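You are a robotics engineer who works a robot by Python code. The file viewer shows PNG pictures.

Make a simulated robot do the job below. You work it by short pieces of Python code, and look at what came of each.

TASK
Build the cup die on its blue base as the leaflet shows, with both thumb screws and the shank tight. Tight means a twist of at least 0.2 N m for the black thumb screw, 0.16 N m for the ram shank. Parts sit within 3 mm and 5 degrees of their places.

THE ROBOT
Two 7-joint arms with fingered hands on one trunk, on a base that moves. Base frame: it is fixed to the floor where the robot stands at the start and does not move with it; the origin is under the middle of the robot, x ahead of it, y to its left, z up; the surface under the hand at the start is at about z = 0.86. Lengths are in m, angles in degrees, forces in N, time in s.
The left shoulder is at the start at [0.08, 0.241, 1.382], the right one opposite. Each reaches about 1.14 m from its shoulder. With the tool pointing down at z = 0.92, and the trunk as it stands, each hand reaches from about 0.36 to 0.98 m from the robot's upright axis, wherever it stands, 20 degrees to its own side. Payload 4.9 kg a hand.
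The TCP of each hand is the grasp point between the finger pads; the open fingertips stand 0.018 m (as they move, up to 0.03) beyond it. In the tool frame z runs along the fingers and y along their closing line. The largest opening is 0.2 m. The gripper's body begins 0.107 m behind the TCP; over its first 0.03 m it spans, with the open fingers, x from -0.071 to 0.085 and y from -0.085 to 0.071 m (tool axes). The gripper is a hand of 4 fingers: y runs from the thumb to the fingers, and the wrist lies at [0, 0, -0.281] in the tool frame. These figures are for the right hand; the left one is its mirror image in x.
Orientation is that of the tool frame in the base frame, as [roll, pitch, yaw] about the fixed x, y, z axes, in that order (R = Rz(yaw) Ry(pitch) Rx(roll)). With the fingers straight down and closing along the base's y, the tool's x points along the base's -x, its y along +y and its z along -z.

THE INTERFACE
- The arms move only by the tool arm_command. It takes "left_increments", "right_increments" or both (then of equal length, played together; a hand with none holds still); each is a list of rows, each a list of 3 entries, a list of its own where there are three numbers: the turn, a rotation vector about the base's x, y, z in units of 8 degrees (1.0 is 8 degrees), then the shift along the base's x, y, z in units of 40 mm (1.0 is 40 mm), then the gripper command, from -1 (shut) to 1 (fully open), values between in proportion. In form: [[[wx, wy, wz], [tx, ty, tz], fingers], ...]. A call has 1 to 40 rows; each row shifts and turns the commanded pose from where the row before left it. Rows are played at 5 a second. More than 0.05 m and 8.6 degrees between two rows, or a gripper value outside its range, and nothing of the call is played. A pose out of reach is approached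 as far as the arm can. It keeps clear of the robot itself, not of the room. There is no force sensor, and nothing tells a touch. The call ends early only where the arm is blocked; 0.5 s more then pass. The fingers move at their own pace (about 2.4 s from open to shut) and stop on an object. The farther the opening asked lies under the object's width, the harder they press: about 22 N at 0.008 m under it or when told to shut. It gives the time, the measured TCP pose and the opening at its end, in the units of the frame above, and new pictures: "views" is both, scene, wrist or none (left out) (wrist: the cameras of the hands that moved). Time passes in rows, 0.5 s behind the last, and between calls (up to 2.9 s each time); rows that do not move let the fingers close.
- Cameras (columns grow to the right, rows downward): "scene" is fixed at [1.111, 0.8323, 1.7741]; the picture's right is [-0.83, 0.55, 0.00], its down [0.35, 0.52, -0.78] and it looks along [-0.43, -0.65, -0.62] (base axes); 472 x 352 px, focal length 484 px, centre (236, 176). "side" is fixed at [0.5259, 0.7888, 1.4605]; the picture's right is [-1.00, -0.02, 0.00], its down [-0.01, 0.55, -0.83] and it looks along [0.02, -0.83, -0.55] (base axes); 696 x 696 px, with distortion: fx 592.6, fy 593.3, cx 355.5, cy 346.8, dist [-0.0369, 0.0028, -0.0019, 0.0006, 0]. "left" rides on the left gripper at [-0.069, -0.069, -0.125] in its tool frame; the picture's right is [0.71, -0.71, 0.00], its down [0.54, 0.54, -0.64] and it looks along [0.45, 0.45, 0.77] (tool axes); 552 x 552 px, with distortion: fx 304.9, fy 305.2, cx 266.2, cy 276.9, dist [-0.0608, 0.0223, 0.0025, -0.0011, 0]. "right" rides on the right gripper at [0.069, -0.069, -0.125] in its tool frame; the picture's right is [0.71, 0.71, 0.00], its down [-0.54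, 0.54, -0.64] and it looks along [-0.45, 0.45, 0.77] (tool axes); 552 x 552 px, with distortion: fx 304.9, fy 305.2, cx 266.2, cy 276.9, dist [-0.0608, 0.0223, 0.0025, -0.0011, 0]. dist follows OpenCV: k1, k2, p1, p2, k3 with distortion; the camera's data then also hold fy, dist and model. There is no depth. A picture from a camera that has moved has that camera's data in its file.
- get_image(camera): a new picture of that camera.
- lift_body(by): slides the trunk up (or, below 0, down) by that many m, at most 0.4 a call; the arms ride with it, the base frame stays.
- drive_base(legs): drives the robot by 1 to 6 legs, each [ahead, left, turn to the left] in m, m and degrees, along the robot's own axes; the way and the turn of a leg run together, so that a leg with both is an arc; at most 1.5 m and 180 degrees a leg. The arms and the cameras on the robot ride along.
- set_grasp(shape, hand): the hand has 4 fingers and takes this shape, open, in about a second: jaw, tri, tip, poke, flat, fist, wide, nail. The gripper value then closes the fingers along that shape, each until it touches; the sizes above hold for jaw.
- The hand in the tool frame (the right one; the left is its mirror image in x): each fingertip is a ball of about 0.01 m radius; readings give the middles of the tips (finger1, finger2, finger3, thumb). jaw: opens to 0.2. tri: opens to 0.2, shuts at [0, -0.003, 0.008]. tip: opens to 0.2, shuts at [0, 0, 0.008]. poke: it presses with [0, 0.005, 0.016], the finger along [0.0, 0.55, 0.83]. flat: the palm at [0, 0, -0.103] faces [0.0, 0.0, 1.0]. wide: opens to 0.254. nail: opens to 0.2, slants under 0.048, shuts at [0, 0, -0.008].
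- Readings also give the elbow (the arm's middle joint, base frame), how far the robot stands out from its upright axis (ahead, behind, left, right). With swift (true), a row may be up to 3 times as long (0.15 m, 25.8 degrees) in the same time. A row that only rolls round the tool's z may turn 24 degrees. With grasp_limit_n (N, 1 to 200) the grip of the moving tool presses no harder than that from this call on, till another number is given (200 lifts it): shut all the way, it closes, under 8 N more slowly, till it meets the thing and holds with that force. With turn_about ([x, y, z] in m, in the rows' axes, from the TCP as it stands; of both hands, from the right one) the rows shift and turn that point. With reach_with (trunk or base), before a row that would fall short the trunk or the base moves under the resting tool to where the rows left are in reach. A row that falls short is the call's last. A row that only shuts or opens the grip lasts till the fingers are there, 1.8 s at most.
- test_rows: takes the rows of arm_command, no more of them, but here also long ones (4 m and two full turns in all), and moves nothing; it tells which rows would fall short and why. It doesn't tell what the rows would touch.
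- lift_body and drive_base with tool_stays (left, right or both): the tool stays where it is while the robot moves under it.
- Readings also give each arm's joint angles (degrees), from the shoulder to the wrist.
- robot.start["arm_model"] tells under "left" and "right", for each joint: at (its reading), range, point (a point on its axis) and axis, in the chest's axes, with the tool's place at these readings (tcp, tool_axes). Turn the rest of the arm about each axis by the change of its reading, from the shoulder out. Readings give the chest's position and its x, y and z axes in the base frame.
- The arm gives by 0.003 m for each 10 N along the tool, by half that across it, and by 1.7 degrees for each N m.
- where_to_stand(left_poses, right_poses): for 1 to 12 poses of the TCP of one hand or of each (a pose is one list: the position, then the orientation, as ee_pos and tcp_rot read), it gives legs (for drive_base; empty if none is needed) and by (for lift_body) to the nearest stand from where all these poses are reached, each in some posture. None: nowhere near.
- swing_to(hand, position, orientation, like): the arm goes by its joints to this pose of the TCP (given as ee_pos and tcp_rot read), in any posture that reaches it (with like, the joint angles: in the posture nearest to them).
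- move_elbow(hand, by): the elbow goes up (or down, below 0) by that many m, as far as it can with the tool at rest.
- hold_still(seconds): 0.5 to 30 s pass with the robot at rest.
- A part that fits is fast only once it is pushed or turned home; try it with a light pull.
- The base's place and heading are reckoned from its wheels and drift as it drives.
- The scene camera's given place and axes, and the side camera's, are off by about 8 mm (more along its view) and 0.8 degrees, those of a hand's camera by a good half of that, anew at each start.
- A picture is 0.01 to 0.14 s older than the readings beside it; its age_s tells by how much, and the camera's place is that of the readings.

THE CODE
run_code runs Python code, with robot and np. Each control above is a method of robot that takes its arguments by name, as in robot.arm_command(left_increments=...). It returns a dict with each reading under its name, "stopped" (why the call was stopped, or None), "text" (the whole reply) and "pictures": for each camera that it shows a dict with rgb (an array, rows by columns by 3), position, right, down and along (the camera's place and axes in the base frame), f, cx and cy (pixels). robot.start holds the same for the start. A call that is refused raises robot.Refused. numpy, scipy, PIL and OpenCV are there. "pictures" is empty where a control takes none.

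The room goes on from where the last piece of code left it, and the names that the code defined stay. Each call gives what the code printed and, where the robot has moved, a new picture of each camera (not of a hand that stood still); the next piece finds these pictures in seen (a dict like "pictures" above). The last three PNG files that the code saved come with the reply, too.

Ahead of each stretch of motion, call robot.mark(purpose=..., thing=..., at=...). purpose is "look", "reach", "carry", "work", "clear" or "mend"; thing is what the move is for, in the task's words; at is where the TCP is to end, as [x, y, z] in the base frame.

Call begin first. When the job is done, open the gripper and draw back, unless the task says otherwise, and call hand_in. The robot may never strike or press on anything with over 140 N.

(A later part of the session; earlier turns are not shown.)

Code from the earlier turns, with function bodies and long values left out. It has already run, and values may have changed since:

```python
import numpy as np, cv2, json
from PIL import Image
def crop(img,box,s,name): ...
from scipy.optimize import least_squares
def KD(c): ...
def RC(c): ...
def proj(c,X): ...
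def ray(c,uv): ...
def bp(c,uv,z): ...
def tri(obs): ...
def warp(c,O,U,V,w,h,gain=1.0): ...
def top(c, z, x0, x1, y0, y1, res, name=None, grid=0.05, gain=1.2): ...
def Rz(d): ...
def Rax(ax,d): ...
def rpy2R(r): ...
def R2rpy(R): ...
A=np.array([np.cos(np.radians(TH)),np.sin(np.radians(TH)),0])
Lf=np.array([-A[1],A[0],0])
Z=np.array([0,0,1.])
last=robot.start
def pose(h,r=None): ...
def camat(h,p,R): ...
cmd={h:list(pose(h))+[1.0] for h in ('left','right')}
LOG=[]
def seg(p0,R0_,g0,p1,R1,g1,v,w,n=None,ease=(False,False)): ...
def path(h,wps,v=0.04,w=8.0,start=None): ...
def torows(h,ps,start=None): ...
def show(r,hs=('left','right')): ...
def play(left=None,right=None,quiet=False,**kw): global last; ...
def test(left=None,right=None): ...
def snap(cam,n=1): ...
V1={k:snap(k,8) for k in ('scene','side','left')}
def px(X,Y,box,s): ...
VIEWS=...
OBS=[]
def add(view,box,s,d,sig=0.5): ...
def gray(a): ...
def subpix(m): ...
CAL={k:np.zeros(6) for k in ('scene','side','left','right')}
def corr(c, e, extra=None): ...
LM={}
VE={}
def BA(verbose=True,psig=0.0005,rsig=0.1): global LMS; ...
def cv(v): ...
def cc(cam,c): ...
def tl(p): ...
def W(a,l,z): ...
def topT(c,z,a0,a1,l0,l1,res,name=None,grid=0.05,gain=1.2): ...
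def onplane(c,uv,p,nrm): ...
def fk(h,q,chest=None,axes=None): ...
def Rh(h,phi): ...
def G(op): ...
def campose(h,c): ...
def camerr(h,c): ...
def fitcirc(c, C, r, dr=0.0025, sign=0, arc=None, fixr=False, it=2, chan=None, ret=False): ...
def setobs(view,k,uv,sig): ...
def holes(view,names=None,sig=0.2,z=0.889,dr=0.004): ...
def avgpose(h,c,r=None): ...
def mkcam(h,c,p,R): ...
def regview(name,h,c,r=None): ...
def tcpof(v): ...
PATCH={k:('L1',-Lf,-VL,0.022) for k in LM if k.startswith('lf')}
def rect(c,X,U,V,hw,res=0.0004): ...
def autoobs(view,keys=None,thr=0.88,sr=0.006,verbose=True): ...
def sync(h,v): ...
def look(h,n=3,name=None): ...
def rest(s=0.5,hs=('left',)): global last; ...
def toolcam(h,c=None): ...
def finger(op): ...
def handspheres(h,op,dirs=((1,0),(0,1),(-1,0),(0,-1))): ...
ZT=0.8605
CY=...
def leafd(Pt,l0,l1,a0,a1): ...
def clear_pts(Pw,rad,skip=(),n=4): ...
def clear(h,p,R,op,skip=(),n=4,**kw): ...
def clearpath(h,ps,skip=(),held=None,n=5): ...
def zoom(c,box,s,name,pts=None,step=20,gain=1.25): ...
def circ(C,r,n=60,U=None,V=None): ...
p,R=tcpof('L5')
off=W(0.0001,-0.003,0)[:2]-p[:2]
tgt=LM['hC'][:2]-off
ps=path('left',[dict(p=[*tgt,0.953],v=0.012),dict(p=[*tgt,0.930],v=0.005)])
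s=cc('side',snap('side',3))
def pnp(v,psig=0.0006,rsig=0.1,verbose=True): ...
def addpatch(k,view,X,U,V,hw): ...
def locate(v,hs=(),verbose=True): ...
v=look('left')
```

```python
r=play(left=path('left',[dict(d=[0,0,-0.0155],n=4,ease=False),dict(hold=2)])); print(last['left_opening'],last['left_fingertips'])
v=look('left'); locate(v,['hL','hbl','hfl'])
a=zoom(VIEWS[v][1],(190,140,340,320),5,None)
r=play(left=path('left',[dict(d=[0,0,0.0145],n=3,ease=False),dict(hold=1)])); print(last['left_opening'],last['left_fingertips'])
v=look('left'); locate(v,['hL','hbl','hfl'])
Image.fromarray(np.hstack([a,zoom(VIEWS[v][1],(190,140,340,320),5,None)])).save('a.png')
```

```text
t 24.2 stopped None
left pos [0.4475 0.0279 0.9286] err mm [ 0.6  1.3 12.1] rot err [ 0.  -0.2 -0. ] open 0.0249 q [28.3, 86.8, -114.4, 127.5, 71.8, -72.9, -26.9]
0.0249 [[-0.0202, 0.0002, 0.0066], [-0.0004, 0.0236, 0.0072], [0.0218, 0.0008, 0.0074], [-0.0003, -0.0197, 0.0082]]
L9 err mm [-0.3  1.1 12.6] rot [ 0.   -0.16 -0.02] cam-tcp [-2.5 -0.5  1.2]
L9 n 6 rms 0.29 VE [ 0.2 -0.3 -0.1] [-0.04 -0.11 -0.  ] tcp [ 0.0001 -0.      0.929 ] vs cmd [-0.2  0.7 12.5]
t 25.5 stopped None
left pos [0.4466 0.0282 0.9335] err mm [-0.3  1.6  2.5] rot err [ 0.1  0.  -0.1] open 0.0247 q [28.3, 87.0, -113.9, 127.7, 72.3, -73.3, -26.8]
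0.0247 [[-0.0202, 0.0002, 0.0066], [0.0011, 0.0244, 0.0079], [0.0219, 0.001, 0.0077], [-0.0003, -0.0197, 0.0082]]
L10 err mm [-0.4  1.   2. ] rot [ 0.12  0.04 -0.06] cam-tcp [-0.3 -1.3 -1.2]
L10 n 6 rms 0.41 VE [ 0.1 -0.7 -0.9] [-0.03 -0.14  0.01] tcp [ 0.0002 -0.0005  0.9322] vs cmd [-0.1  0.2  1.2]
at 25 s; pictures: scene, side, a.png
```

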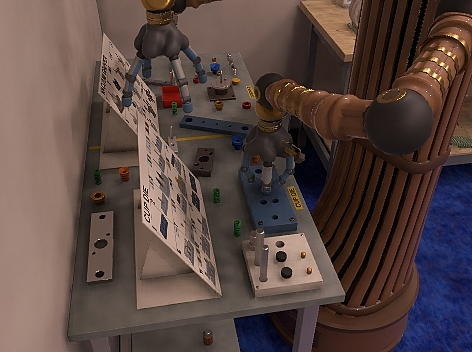

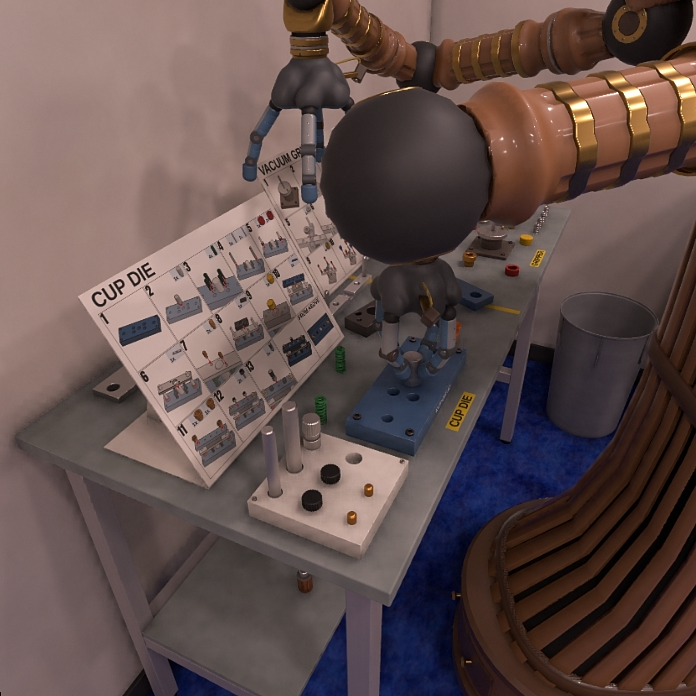

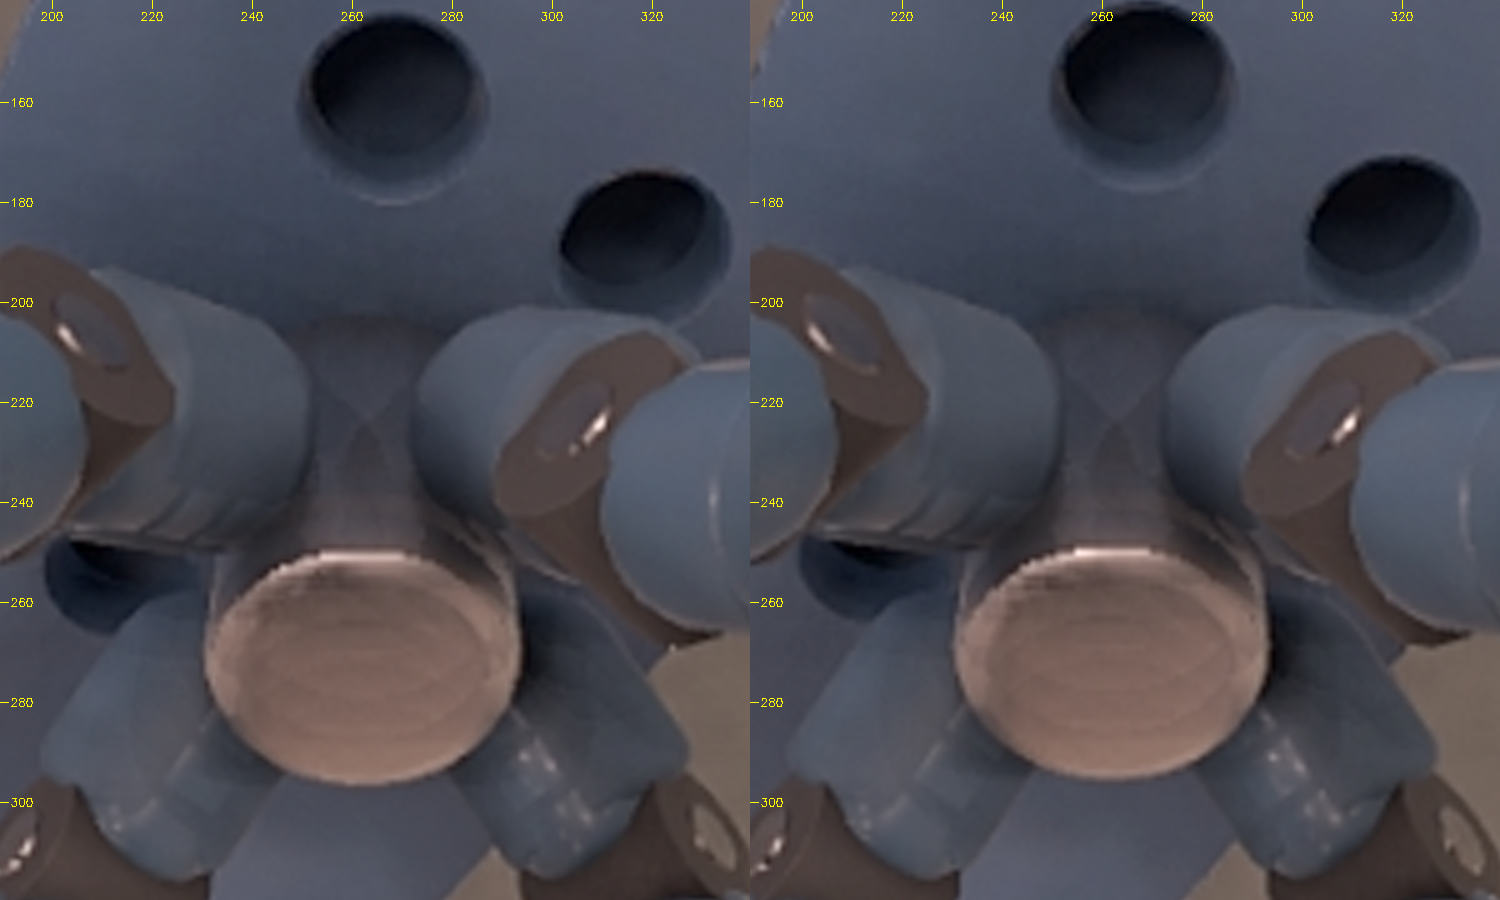

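```python
robot.mark(purpose='clear',thing='punch',at=W(0.03,0.04,1.02).tolist())
ps=path('left',[dict(d=[0,0,-0.003],n=1,ease=False),dict(hold=1,g=G(0.055)),dict(hold=1),dict(d=[0,0,0.035],v=0.02),dict(p=W(0.03,0.04,1.02),R=Rh('left',-45),g=G(0.12),v=0.03)])
r=play(left=ps)
CY['punch']=(0.0003,-0.001,0.016,ZT,0.938)
robot.mark(purpose='reach',thing='spring',at=[*LM['S1'][:2],0.905])
last=robot.set_grasp(shape='tip',hand='left'); LOG.append(last); cmd['left'][2]=1.0
print(last['text'])
v=look('left')
```

```text
t 28.9 stopped None
left pos [0.4915 0.0523 1.0204] err mm [0.7 0.9 0.4] rot err [0.2 0.  0.1] open 0.1142 q [33.6, 93.3, -104.1, 127.8, 83.6, -76.9, -19.9]
time: 29.8
left_ee_pos: [0.4915, 0.0525, 1.0203]
left_tcp_rot: [-179.8, 0.0, -24.4]
left_opening: 0.1945
left_shape: tip
left_fingertips: [[-0.1409, -0.0003, -0.0091], [-0.0011, 0.1085, 0.0077], [0.1392, 0.001, -0.0087], [-0.0003, -0.1078, 0.0091]]
left_joint angles: [33.6, 93.3, -104.2, 127.7, 83.6, -76.9, -19.9]
left_elbow: [0.4759, 0.4523, 1.403]
right_ee_pos: [0.6085, -0.2116, 1.1589]
right_tcp_rot: [-180.0, -0.2, -180.0]
right_opening: 0.2
right_shape: jaw
right_fingertips: [[0.1093, -0.0001, 0.0086], [0.0005, 0.109, 0.0081], [-0.1093, 0.0007, 0.0086], [-0.0001, -0.1101, 0.0081]]
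right_joint angles: [47.1, 73.3, -69.7, 116.0, 82.7, -115.1, -25.8]
right_elbow: [0.4027, -0.5299, 1.2751]
trunk travel left (down, up): [-0.404, 0.436]
robot x, y, heading: [-0.0038, 0.0032, 0.2]
stands out: [0.729, 0.3, 0.534, 0.621]
chest position: [0.0079, 0.0004, 1.3864]
chest axes: [[1.0, 0.0, -0.0047], [0.0, 1.0, 0.0006], [0.0047, -0.0006, 1.0]]
L11 err mm [-0.   1.1  0.6] rot [ 0.12 -0.06  0.06] cam-tcp [-1.9 -0.3  0.8]
at 30 s; pictures: scene, left, side
```

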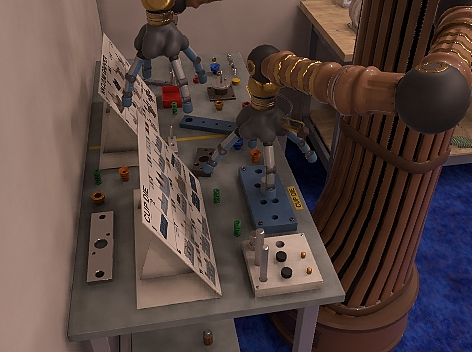

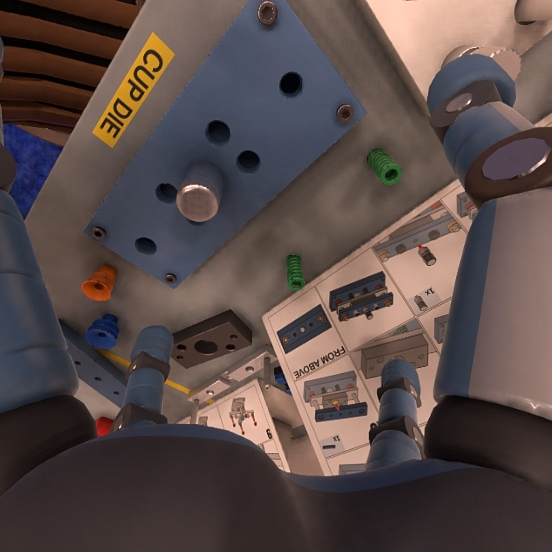

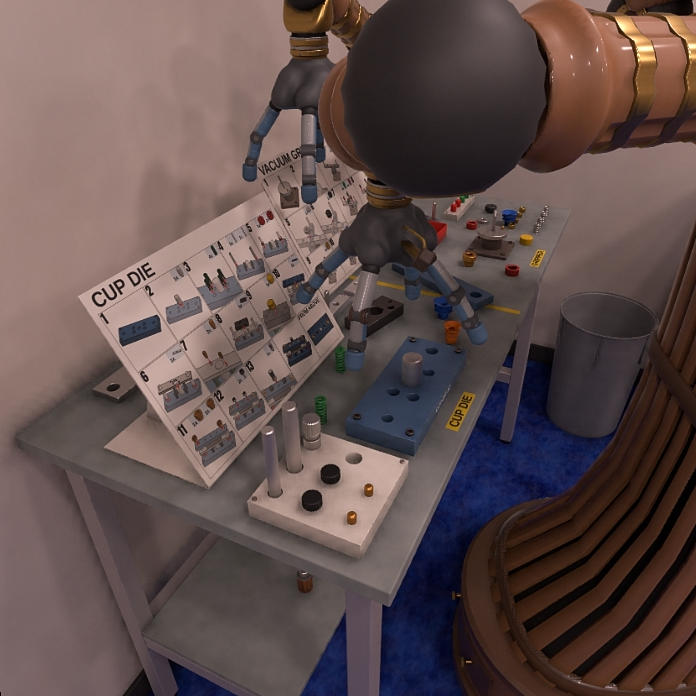

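```python
SHAPE={'left':'tip','right':'jaw'}
_hs=handspheres
def handspheres(h,op,shape=None):
    shape=shape or SHAPE[h]
    if shape=='jaw': return _hs(h,op)
    S=_hs(h,op,dirs=((0,1),(0,-1))).tolist()
    for sx in (1,-1):
        for t in np.linspace(0,1,14): S.append([sx*(0.058+0.087*t),0,-0.112+0.102*t,0.014])
    return np.array(S)
locate('L11',['hL','hbl','hfl','hR'])
c=cv('L11')
for k in ('S1','S2'):
    C,r_,e=fitcirc(c,LM[k],0.004,0.002,sign=1,chan=[0,1,0]); print(k,tl(C),r_,e,tl(LM[k]))
C,r_,e=fitcirc(c,W(0.0003,-0.001,0.935),0.016,0.002,arc=(-150,-20)); print('punch',tl(C),r_)
c7=cv('L7'); far=bp(c7,px(465,240,(190,140),6),0.8914); d=ray(c7,px(465,183,(190,140),6)); t=np.linalg.norm((far-c7['position'])[:2])/np.linalg.norm(d[:2]); print('pocket floor',(c7['position']+t*d)[2])
zoom(c,(160,100,420,310),5,'a.png',pts=list(proj(c,circ(LM['S1'],0.008,24)))+list(proj(c,circ(LM['S1']*[1,1,0]+[0,0,ZT],0.008,24)))+list(proj(c,circ(LM['S2'],0.008,24)))+list(proj(c,circ(LM['S2']*[1,1,0]+[0,0,ZT],0.008,24))))
for phi in (20,28,35,42): print('S1',phi,clear('left',np.array([*LM['S1'][:2],0.903]),Rh('left',phi),0.036,['S1']))
for phi in (20,35,45): print('S2',phi,clear('left',np.array([*LM['S2'][:2],0.903]),Rh('left',phi),0.036,['S1','S2']))
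for phi in (35,50,70): print('hfl',phi,clear('left',np.array([*LM['hfl'][:2],0.925]),Rh('left',phi),0.03,['S1']))
```

```text
L11 n 12 rms 0.21 VE [-0.  -1.   0.4] [-0.12  0.05  0.  ] tcp [0.0299 0.0399 1.0211] vs cmd [-0.1 -0.1  1.1]
S1 [0.1039 0.1154 0.9044] 0.005157690892886675 0.00010671283371824241 [0.103  0.1157 0.9044]
S2 [ 0.1371 -0.0186  0.9047] 0.003760715669849298 0.0004556265903988943 [ 0.1375 -0.0192  0.9047]
punch [ 0.0016 -0.0028  0.935 ] 0.01565641662533909
pocket floor 0.8770948568308932
S1 20 [(8.4, 'base'), (13.9, 'punch'), (17.2, 'leaf1'), (24.0, 'table')]
S1 28 [(9.3, 'base'), (24.0, 'table'), (31.6, 'tray'), (32.2, 'leaf1')]
S1 35 [(9.5, 'base'), (22.7, 'tray'), (24.0, 'table'), (28.0, 'thick')]
S1 42 [(9.1, 'base'), (11.5, 'tray'), (12.8, 'thick'), (22.3, 'S2')]
S2 20 [(-12.6, 'leaf1'), (22.9, 'base'), (24.0, 'table'), (46.4, 'die')]
S2 35 [(0.6, 'leaf1'), (18.1, 'die'), (24.0, 'table'), (37.1, 'base')]
S2 45 [(-0.3, 'leaf1'), (14.0, 'die'), (24.0, 'table'), (36.6, 'base')]
hfl 35 [(6.3, 'punch'), (15.9, 'base'), (31.0, 'tray'), (41.0, 'shank')]
hfl 50 [(12.7, 'punch'), (15.9, 'base'), (31.0, 'tray'), (46.0, 'table')]
hfl 70 [(15.9, 'base'), (20.5, 'punch'), (34.2, 'tray'), (46.0, 'table')]
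at 30 s; pictures: a.png
```

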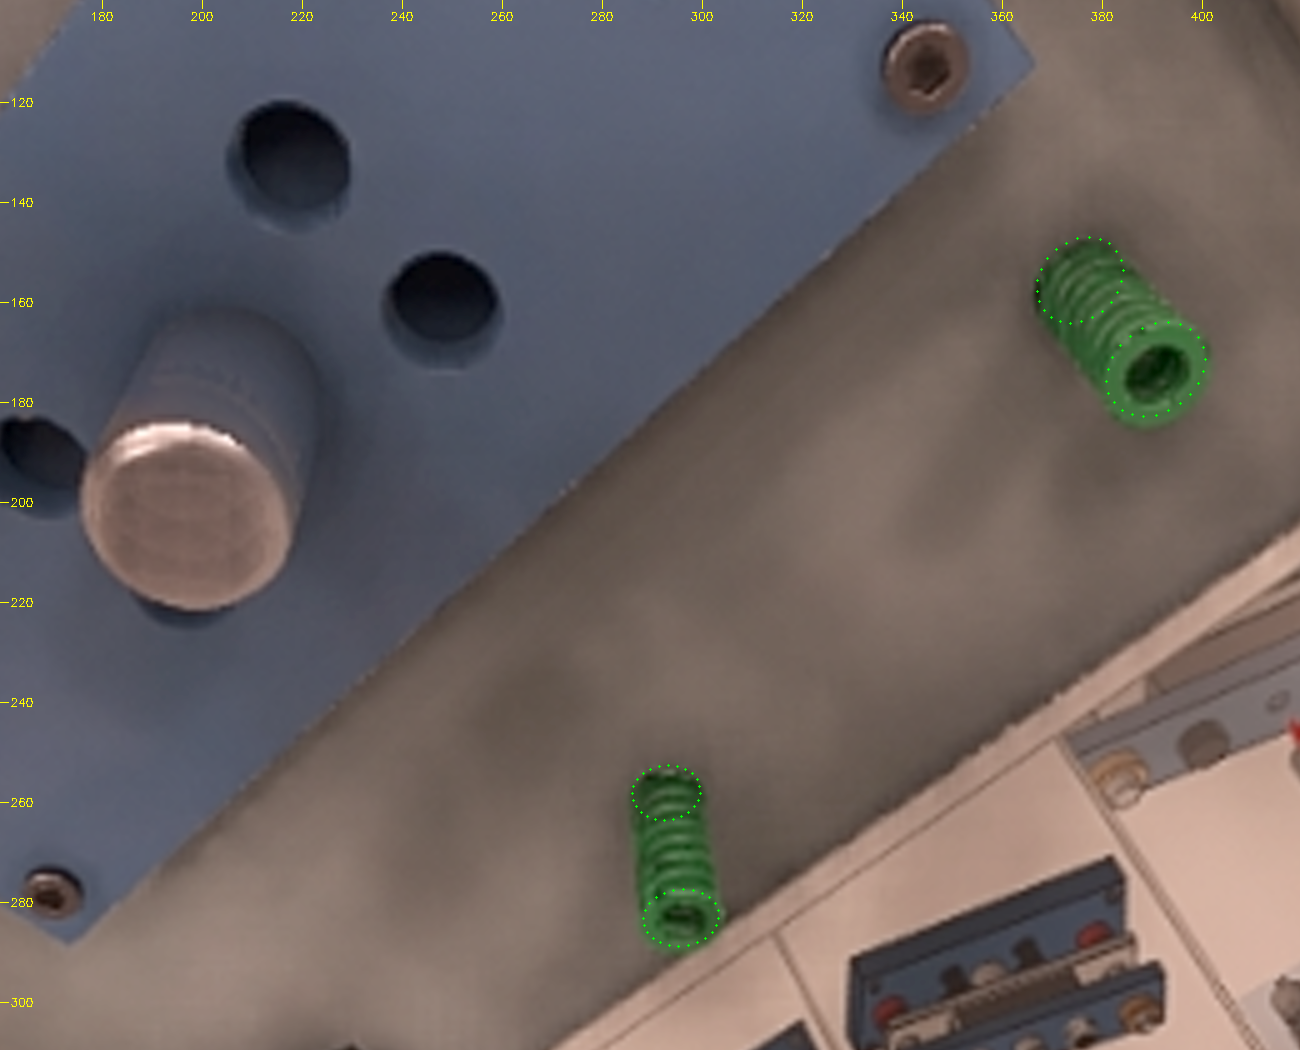

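```python
LM['S1']=W(0.1034,0.1155,0.906); LM['S2']=W(0.1373,-0.019,0.906)
s1=LM['S1']; Rg=Rh('left',33)
ps=path('left',[dict(p=W(0.06,0.07,1.025),R=Rh('left',15),g=G(0.05),n=8),dict(p=[s1[0],s1[1],0.965],R=Rg,g=G(0.038),n=4)])
print(clearpath('left',ps,['S1']))
r=play(left=ps); print(last['left_opening'],last['left_fingertips'])
v=look('left'); locate(v,['hL'])
c=cv(v)
C,r_,e,pp=fitcirc(c,LM['S1'],0.0085,0.002,chan=[-1,2,-1],sign=-1,arc=(-50,115),ret=True); print(tl(C),r_,e)
zoom(c,(130,60,400,330),4,'a.png',pts=list(pp)+list(proj(c,circ(LM['S1']*[1,1,0]+[0,0,ZT],0.0085,24))))
```

```text
[(31.1, 'thick'), (48.8, 'thin'), (53.0, 'shank'), (54.7, 'punch'), (59.2, 'base')]
t 33.4 stopped None
left pos [0.5897 0.0911 0.9662] err mm [0.8 1.5 1.2] rot err [ 0.2  0.4 -0.2] open 0.0393 q [36.4, 87.0, -105.8, 113.0, 80.9, -76.7, 41.3]
0.0393 [[-0.1436, -0.0001, -0.0122], [-0.0003, 0.0224, 0.0048], [0.1456, 0.0, -0.0119], [-0.0003, -0.0264, 0.0067]]
L12 err mm [0.2 1.2 1.4] rot [ 0.12  0.36 -0.2 ] cam-tcp [-1.6 -0.8  0.5]
L12 n 4 rms 0.11 VE [ 0.4 -1.3  0.1] [-0.14 -0.09 -0.01] tcp [0.1043 0.1154 0.9666] vs cmd [ 0.9 -0.1  1.6]
[0.1029 0.115  0.906 ] 0.008831362299671942 6.427958824354197e-05
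at 33 s; pictures: scene, left, side, a.png
```

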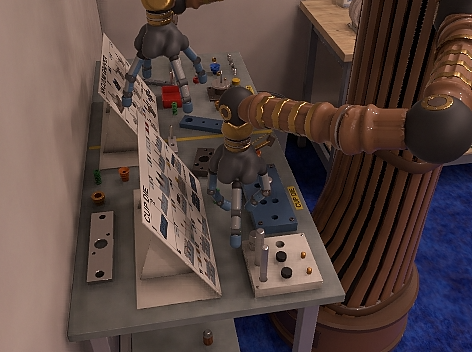

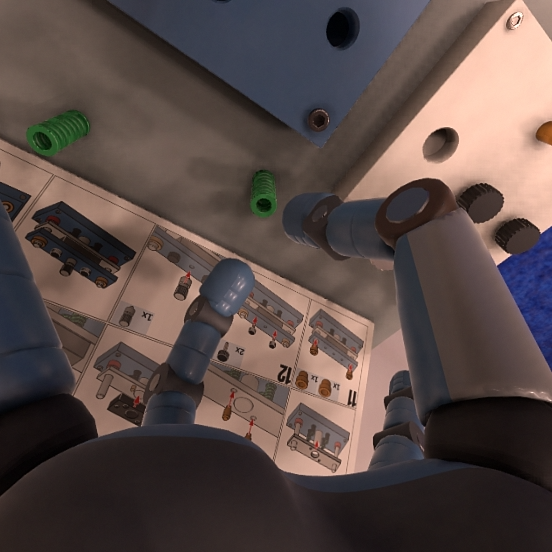

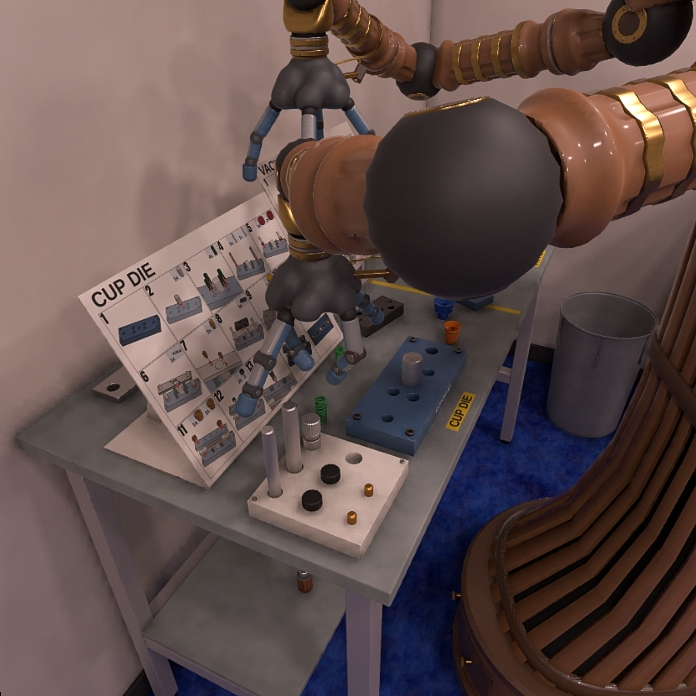

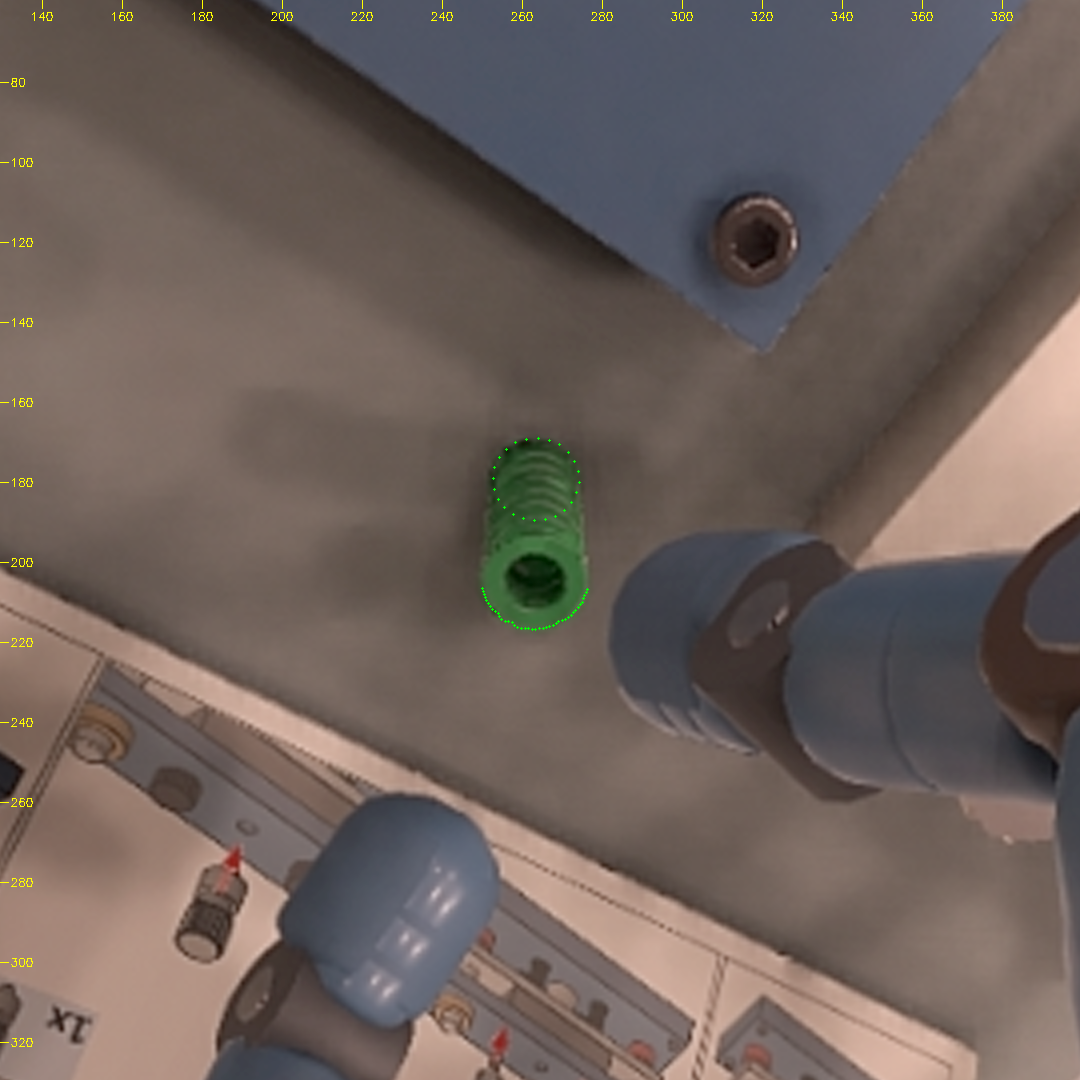

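```python
OBS[:]=[o for o in OBS if o[1] not in ('S1','S2','punch')]
import time; t0=time.time(); BA(psig=0.0006); print(time.time()-t0)
for k in ('hC','hL','hR','hfl','hbl','hfr','hbr','thin','thick'): print(k,tl(LM[k]),np.round(LMS[k]*1000,1))
c=cv('L12'); zt=LM['hC'][2]+0.0146
for k,arc in (('S1',(-50,115)),('S2',(-110,20))):
    C,r_,e=fitcirc(c,[*LM[k][:2],zt],0.0088,0.002,chan=[-1,2,-1],sign=-1,arc=arc,fixr=True); print(k,tl(C),e); LM[k]=C
sync('left','L12'); s1=LM['S1']; Rg=Rh('left',33)
ps=path('left',[dict(p=[s1[0],s1[1],0.93],R=Rg,v=0.02),dict(p=[s1[0],s1[1],0.905],v=0.015)])
print(clearpath('left',ps,['S1']))
ps+=[(ps[-1][0],Rg,-1.0)]*2
r=play(left=ps,grasp_limit_n=9); print(last['left_opening'],last['left_fingertips'])
v=look('left'); locate(v)
zoom(cv(v),(160,140,370,350),5,'a.png')
```

```text
scene [ 1.7 -5.2 13.2] [0.09 0.95 0.35] sd [3.2 3.  3.1] [0.14 0.15 0.14]
side [ 2.8 -0.1 -4.7] [0.23 0.14 0.35] sd [1.8 2.1 2. ] [0.11 0.12 0.11]
left [ 1.1  2.4 -0.2] [-0.19  0.18  0.16] sd [0.5 1.  1.2] [0.09 0.11 0.1 ]
right [-0.3 -0.2 -6.7] [-0.46  0.19  0.19] sd [1.7 1.5 1.8] [0.15 0.19 0.17]
side rms 0.15 VE   []
scene rms 0.24 VE   []
L0 rms 0.19 VE [-0.2  0.  -0.2] [0.01 0.04 0.03] []
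R0 rms 0.14 VE [-0.  -0.   0.1] [ 0.05 -0.01 -0.  ] []
L1 rms 0.13 VE [0.1 0.7 0. ] [0.04 0.02 0.11] []
L2 rms 0.15 VE [ 0.2  0.1 -0.2] [ 0.04  0.   -0.12] []
L3 rms 0.19 VE [ 0.  -0.3  0.2] [-0.01 -0.02  0.02] []
L4 rms 0.46 VE [0.1 0.6 0.4] [-0.04  0.01 -0.  ] []
L5 rms 0.16 VE [-0.2  0.2 -0.6] [0.05 0.08 0.01] []
L6 rms 0.27 VE [-0.7  0.2  0.7] [ 0.01  0.02 -0.02] [('hfl', [-0.2, 0.9])]
L7 rms 0.18 VE [0.6 0.1 0.4] [-0.01 -0.03  0.02] []
L8 rms 0.26 VE [-0.5 -0.1 -0.2] [ 0.   -0.    0.01] [('hfl', [-0.1, 0.9])]
L9 rms 0.22 VE [ 0.3  0.1 -0.1] [ 0.   -0.05 -0.01] []
L10 rms 0.27 VE [ 0.2 -0.3 -0.9] [ 0.01 -0.09  0.  ] [('hfl', [-0.4, 0.8])]
L11 rms 0.22 VE [ 0.1 -0.5  0.3] [-0.07  0.07 -0.01] []
L12 rms 0.03 VE [ 0.2 -0.6  0.1] [-0.07 -0.03  0.  ] []
23.07881999015808
hC [-0.0006 -0.0004  0.8923] [0.5 0.5 1.6]
hL [-0.0006  0.0993  0.8923] [0.4 0.4 1.6]
hR [-0.0004 -0.1     0.8923] [0.6 0.7 1.6]
hfl [-0.0172  0.0358  0.8923] [0.4 0.5 1.6]
hbl [0.016  0.0357 0.8924] [0.4 0.4 1.6]
hfr [-0.0169 -0.0361  0.8923] [0.6 0.6 1.6]
hbr [ 0.016  -0.0362  0.8923] [0.5 0.6 1.6]
thin [0.0738 0.2942 0.9971] [0.5 0.5 1.6]
thick [0.0736 0.2441 0.9971] [0.5 0.5 1.6]
S1 [0.1021 0.1151 0.9069] 5.90605745197914e-05
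S2 [ 0.1363 -0.0186  0.9069] 5.748401350217235e-05
[(9.4, 'base'), (26.0, 'table'), (27.2, 'tray'), (31.5, 'thick'), (32.0, 'leaf1')]
t 37.0 stopped None
left pos [0.5889 0.0895 0.9043] err mm [ 1.4 -0.3 -0.7] rot err [-0.1 -0.2  0.3] open 0.0141 q [35.7, 83.0, -110.6, 110.4, 75.4, -73.2, 41.9]
0.0141 [[-0.13, -0.0005, -0.001], [-0.0001, 0.0178, 0.0088], [0.1279, 0.0, 0.0001], [0.0001, -0.0152, 0.0084]]
L13 err mm [ 0.9 -0.3 -0.4] rot [-0.13 -0.12  0.29] cam-tcp [-1.2 -0.   0.7]
L13 n 1 rms 0.01 VE [ 0.1 -0.   0.1] [ 0.   -0.02 -0.  ] tcp [0.1032 0.1153 0.9048] vs cmd [ 1.1  0.2 -0.2]
at 37 s; pictures: scene, left, side, a.png
```

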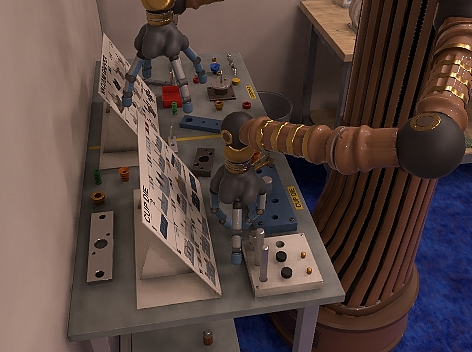

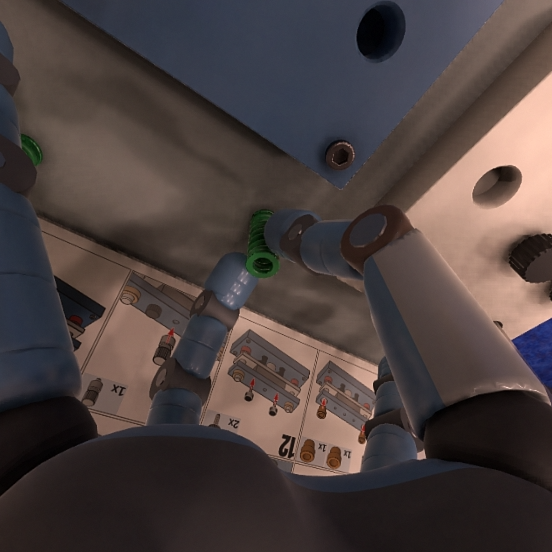

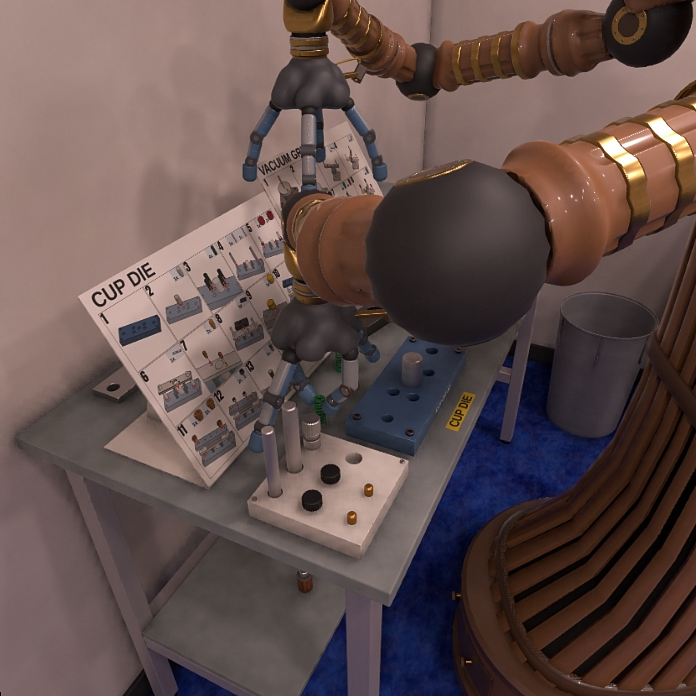

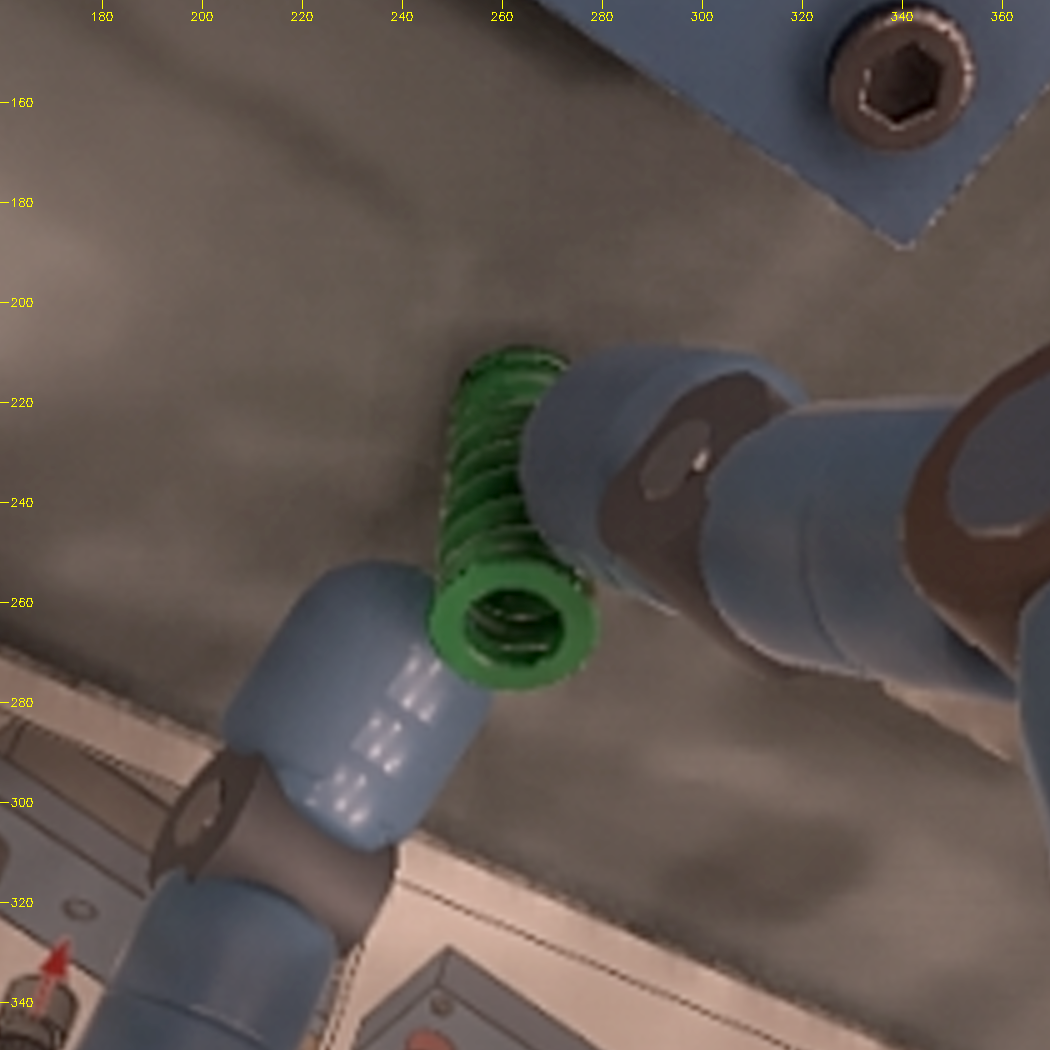

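```python
def handspheres(h,op,shape=None):
    shape=shape or SHAPE[h]
    if shape=='jaw': return _hs(h,op)
    S=_hs(h,op,dirs=((0,1),(0,-1))).tolist()
    for sx in (1,-1):
        for t in np.linspace(0,1,14): S.append([sx*(0.058+0.087*t),0,-0.112+0.102*t,0.014])
        if op<0.02: S.append([sx*0.129,0,0,0.012])
    return np.array(S)
ZB=LM['hC'][2]; ZT=ZB-0.031
GREEN=[-1,2,-1]
def heldspring(v,ztop,phi,name='a.png',box=(190,150,340,310)):
    # ztop: tool z of the spring's top
    c=cv(v); p,R=tcpof(v)
    T0=p+R@np.array([0,0,ztop]); B0=T0-0.0455*Z
    T,r_,e,pp=fitcirc(c,T0,0.0088,0.003,chan=GREEN,sign=-1,arc=(phi-95,phi+95),fixr=True,it=3,ret=True)
    B,r2,e2,pp2=fitcirc(c,B0+(T-T0),0.0086,0.003,chan=GREEN,sign=-1,arc=(phi+125,phi+275) if VIEWS[v][0]=='left' else (phi+85,phi+235),fixr=True,it=3,ret=True)
    print('top',tl(T),round(e*1000,2),'bottom',tl(B),round(e2*1000,2),'in tool mm',np.round(R.T@(T-p)*1000,1),np.round(R.T@(B-p)*1000,1))
    if name: zoom(c,box,6,name,pts=list(pp)+list(pp2))
    return T,B
p,R=tcpof('L13'); ZS=(R.T@(LM['S1']-p))[2]; print(ZS)
heldspring('L13',ZS,33,None)
h_=LM['hfl']; del CY['S1']
robot.mark(purpose='carry',thing='spring',at=[h_[0],h_[1],0.923])
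ps=path('left',[dict(d=[0,0,0.035],v=0.02),dict(p=W(0.07,0.095,0.965),R=Rh('left',38)),dict(p=W(0.0,0.047,0.963),R=Rh('left',52)),dict(p=[h_[0],h_[1],0.951],R=Rh('left',55),v=0.02)])
HS=np.array([[0,0,z,0.009] for z in (0.005,0.02,0.036)])
print(clearpath('left',ps,held=HS))
r=play(left=ps); print(last['left_opening'],last['left_fingertips'])
v=look('left'); locate(v,['hfl','hfr'])
T,B=heldspring(v,ZS,55)
print('pocket',tl(h_))
```

```text
-0.002166751426289149
top [0.1043 0.1156 0.9069] 0.04 bottom [0.1045 0.1166 0.8614] 0.17 in tool mm [ 0.5  1.  -2.2] [ 1.6  0.9 43.3]
[(-8.3, 'thick'), (3.0, 'table'), (13.8, 'punch'), (15.4, 'base'), (20.0, 'shank')]
t 39.7 stopped None
left pos [0.447  0.069  0.9507] err mm [ 0.8  1.9 -0.3] rot err [ 0.4 -0.2  0.3] open 0.0141 q [36.7, 82.7, -109.8, 131.9, 70.6, -80.8, 83.8]
0.0141 [[-0.1196, -0.0004, 0.0045], [-0.0001, 0.0178, 0.0088], [0.1208, -0.0001, 0.0048], [0.0001, -0.0152, 0.0084]]
L14 err mm [ 0.1  1.6 -0.4] rot [ 0.38 -0.22  0.29] cam-tcp [-1.8 -0.8 -0.2]
L14 n 5 rms 0.25 VE [ 0.7 -0.2  0.2] [-0.03 -0.2  -0.04] tcp [-0.0165  0.0375  0.9511] vs cmd [0.7 1.7 0.1]
top [-0.0157  0.0386  0.9532] 0.05 bottom [-0.016   0.0393  0.9077] 0.12 in tool mm [ 0.9  1.  -2.2] [ 1.3  0.6 43.3]
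pocket [-0.0172  0.0358  0.8923]
at 40 s; pictures: scene, left, side, a.png
```

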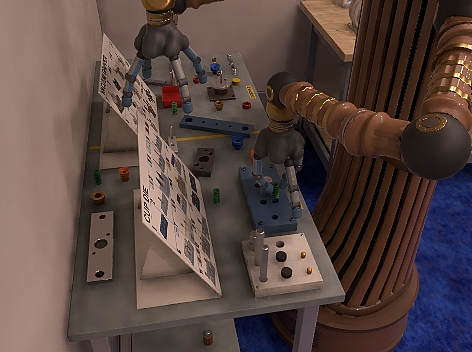

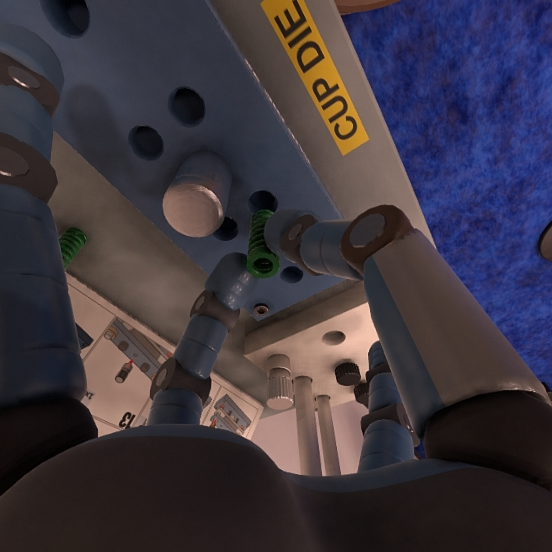

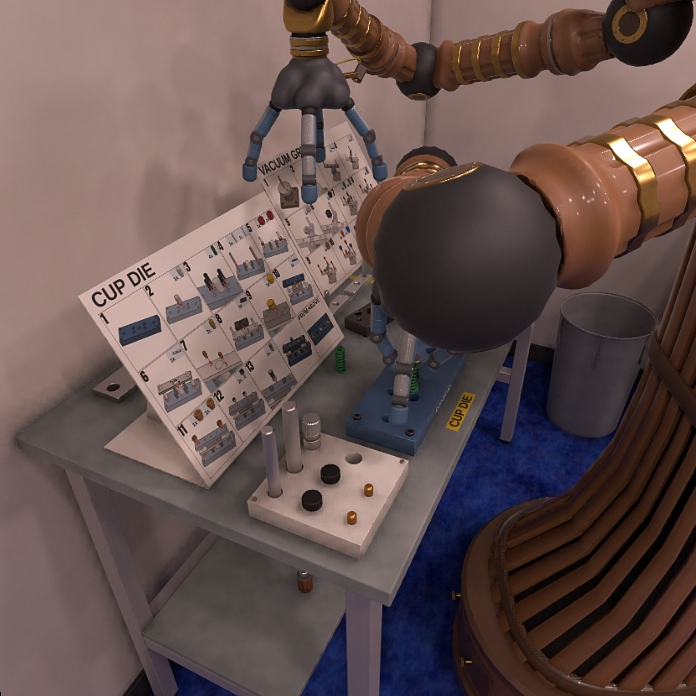

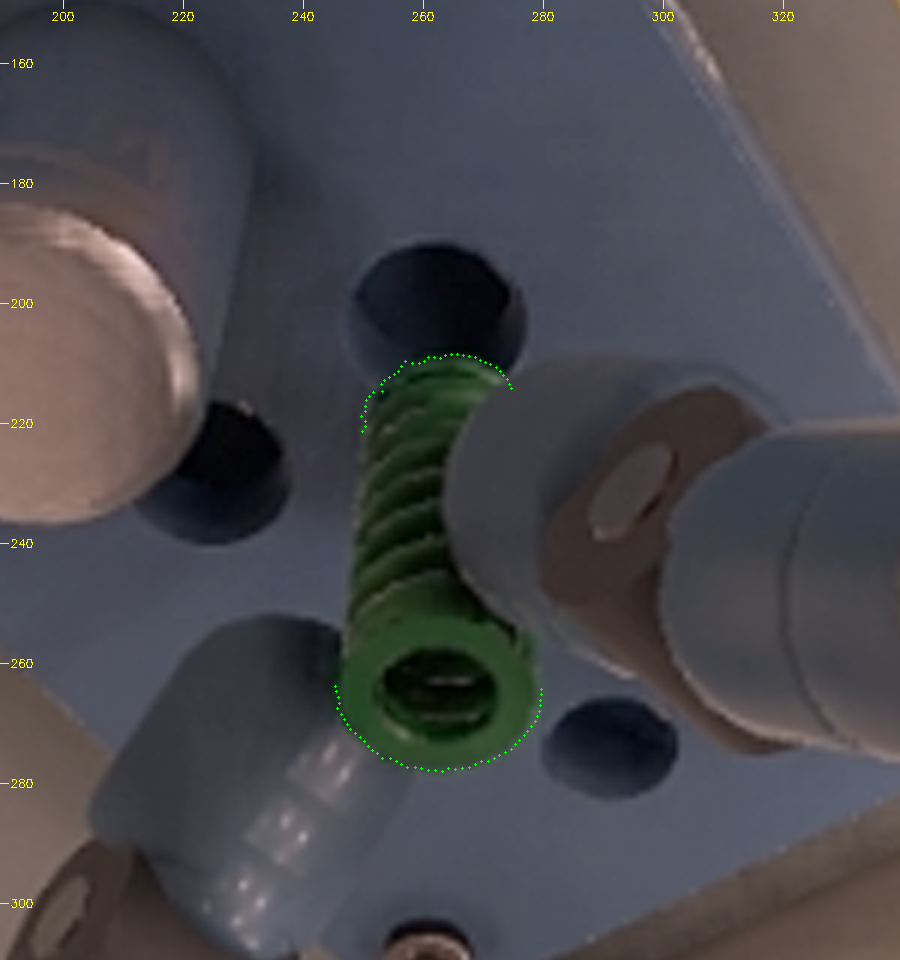

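```python
s=snap('side',4)
def shiftof(a,b,box,m=4):
    x0,y0,x1,y1=box
    M=cv2.matchTemplate(gray(b['rgb'])[y0-m:y1+m,x0-m:x1+m],gray(a['rgb'])[y0:y1,x0:x1],cv2.TM_CCOEFF_NORMED); o,s_=subpix(M); return np.round(o-m,2),round(float(s_),3)
print('thick',shiftof(V1['side'],s,(280,399,299,420)),'thin',shiftof(V1['side'],s,(259,423,277,440)),'shank',shiftof(V1['side'],s,(300,411,322,432)))
def handspheres(h,op,shape=None):
    shape=shape or SHAPE[h]
    if shape=='jaw': return _hs(h,op)
    S=_hs(h,op,dirs=((0,1),(0,-1))).tolist()
    for sx in (1,-1):
        for t in np.linspace(0,1,14): S.append([sx*(0.058+0.087*t),0,-0.112+0.102*t,0.014])
        if op<0.02: S+=[[sx*0.129,0,0,0.012],[sx*0.115,0,0.006,0.012],[sx*0.11,0,-0.02,0.012]]
    return np.array(S)
def gate(h,ps,skip=(),held=None,m=2.0):
    cl=clearpath(h,ps,skip,held); print('clear',cl)
    assert cl[0][0]>=m,'too close'
sync('left',v)
d=(LM['hfl']-B)*[1,1,0]
p0=cmd['left'][0]+d
ps=path('left',[dict(p=[*p0[:2],0.942],v=0.006),dict(p=[*p0[:2],0.9225],v=0.007)])
gate('left',ps)
r=play(left=ps); print(last['left_opening'],last['left_fingertips'])
v=look('left'); locate(v,['hfr'])
T,B=heldspring(v,ZS,55)
```

```text
thick (array([-0.01,  0.  ]), 0.92) thin (array([-0.23,  0.01]), 0.951) shank (array([0.1 , 0.02]), 0.923)
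clear [(11.7, 'punch'), (13.0, 'base'), (21.2, 'tray'), (43.1, 'table'), (49.7, 'or2')]
t 41.7 stopped None
left pos [0.4442 0.0655 0.9234] err mm [-0.7 -0.2  0.9] rot err [-0.1  0.2 -0.3] open 0.014 q [36.0, 80.5, -113.1, 130.2, 66.9, -79.4, 84.1]
0.014 [[-0.1174, 0.0001, 0.0064], [-0.0008, 0.0172, 0.0085], [0.1199, 0.0006, 0.0048], [0.0001, -0.0152, 0.0084]]
L15 err mm [-1.1 -0.4  0.9] rot [-0.09  0.14 -0.22] cam-tcp [-0.9 -0.5 -0. ]
L15 n 4 rms 0.69 VE [ 0.3  0.  -0.2] [-0.08 -0.11  0.11] tcp [-0.0181  0.0334  0.9233] vs cmd [-0.4 -0.6  0.8]
top [-0.0172  0.034   0.9254] 0.07 bottom [-0.0177  0.0328  0.8799] 0.14 in tool mm [ 0.4  1.  -2.2] [-0.8 -0.  43.3]
at 42 s; pictures: scene, left, side, a.png
```

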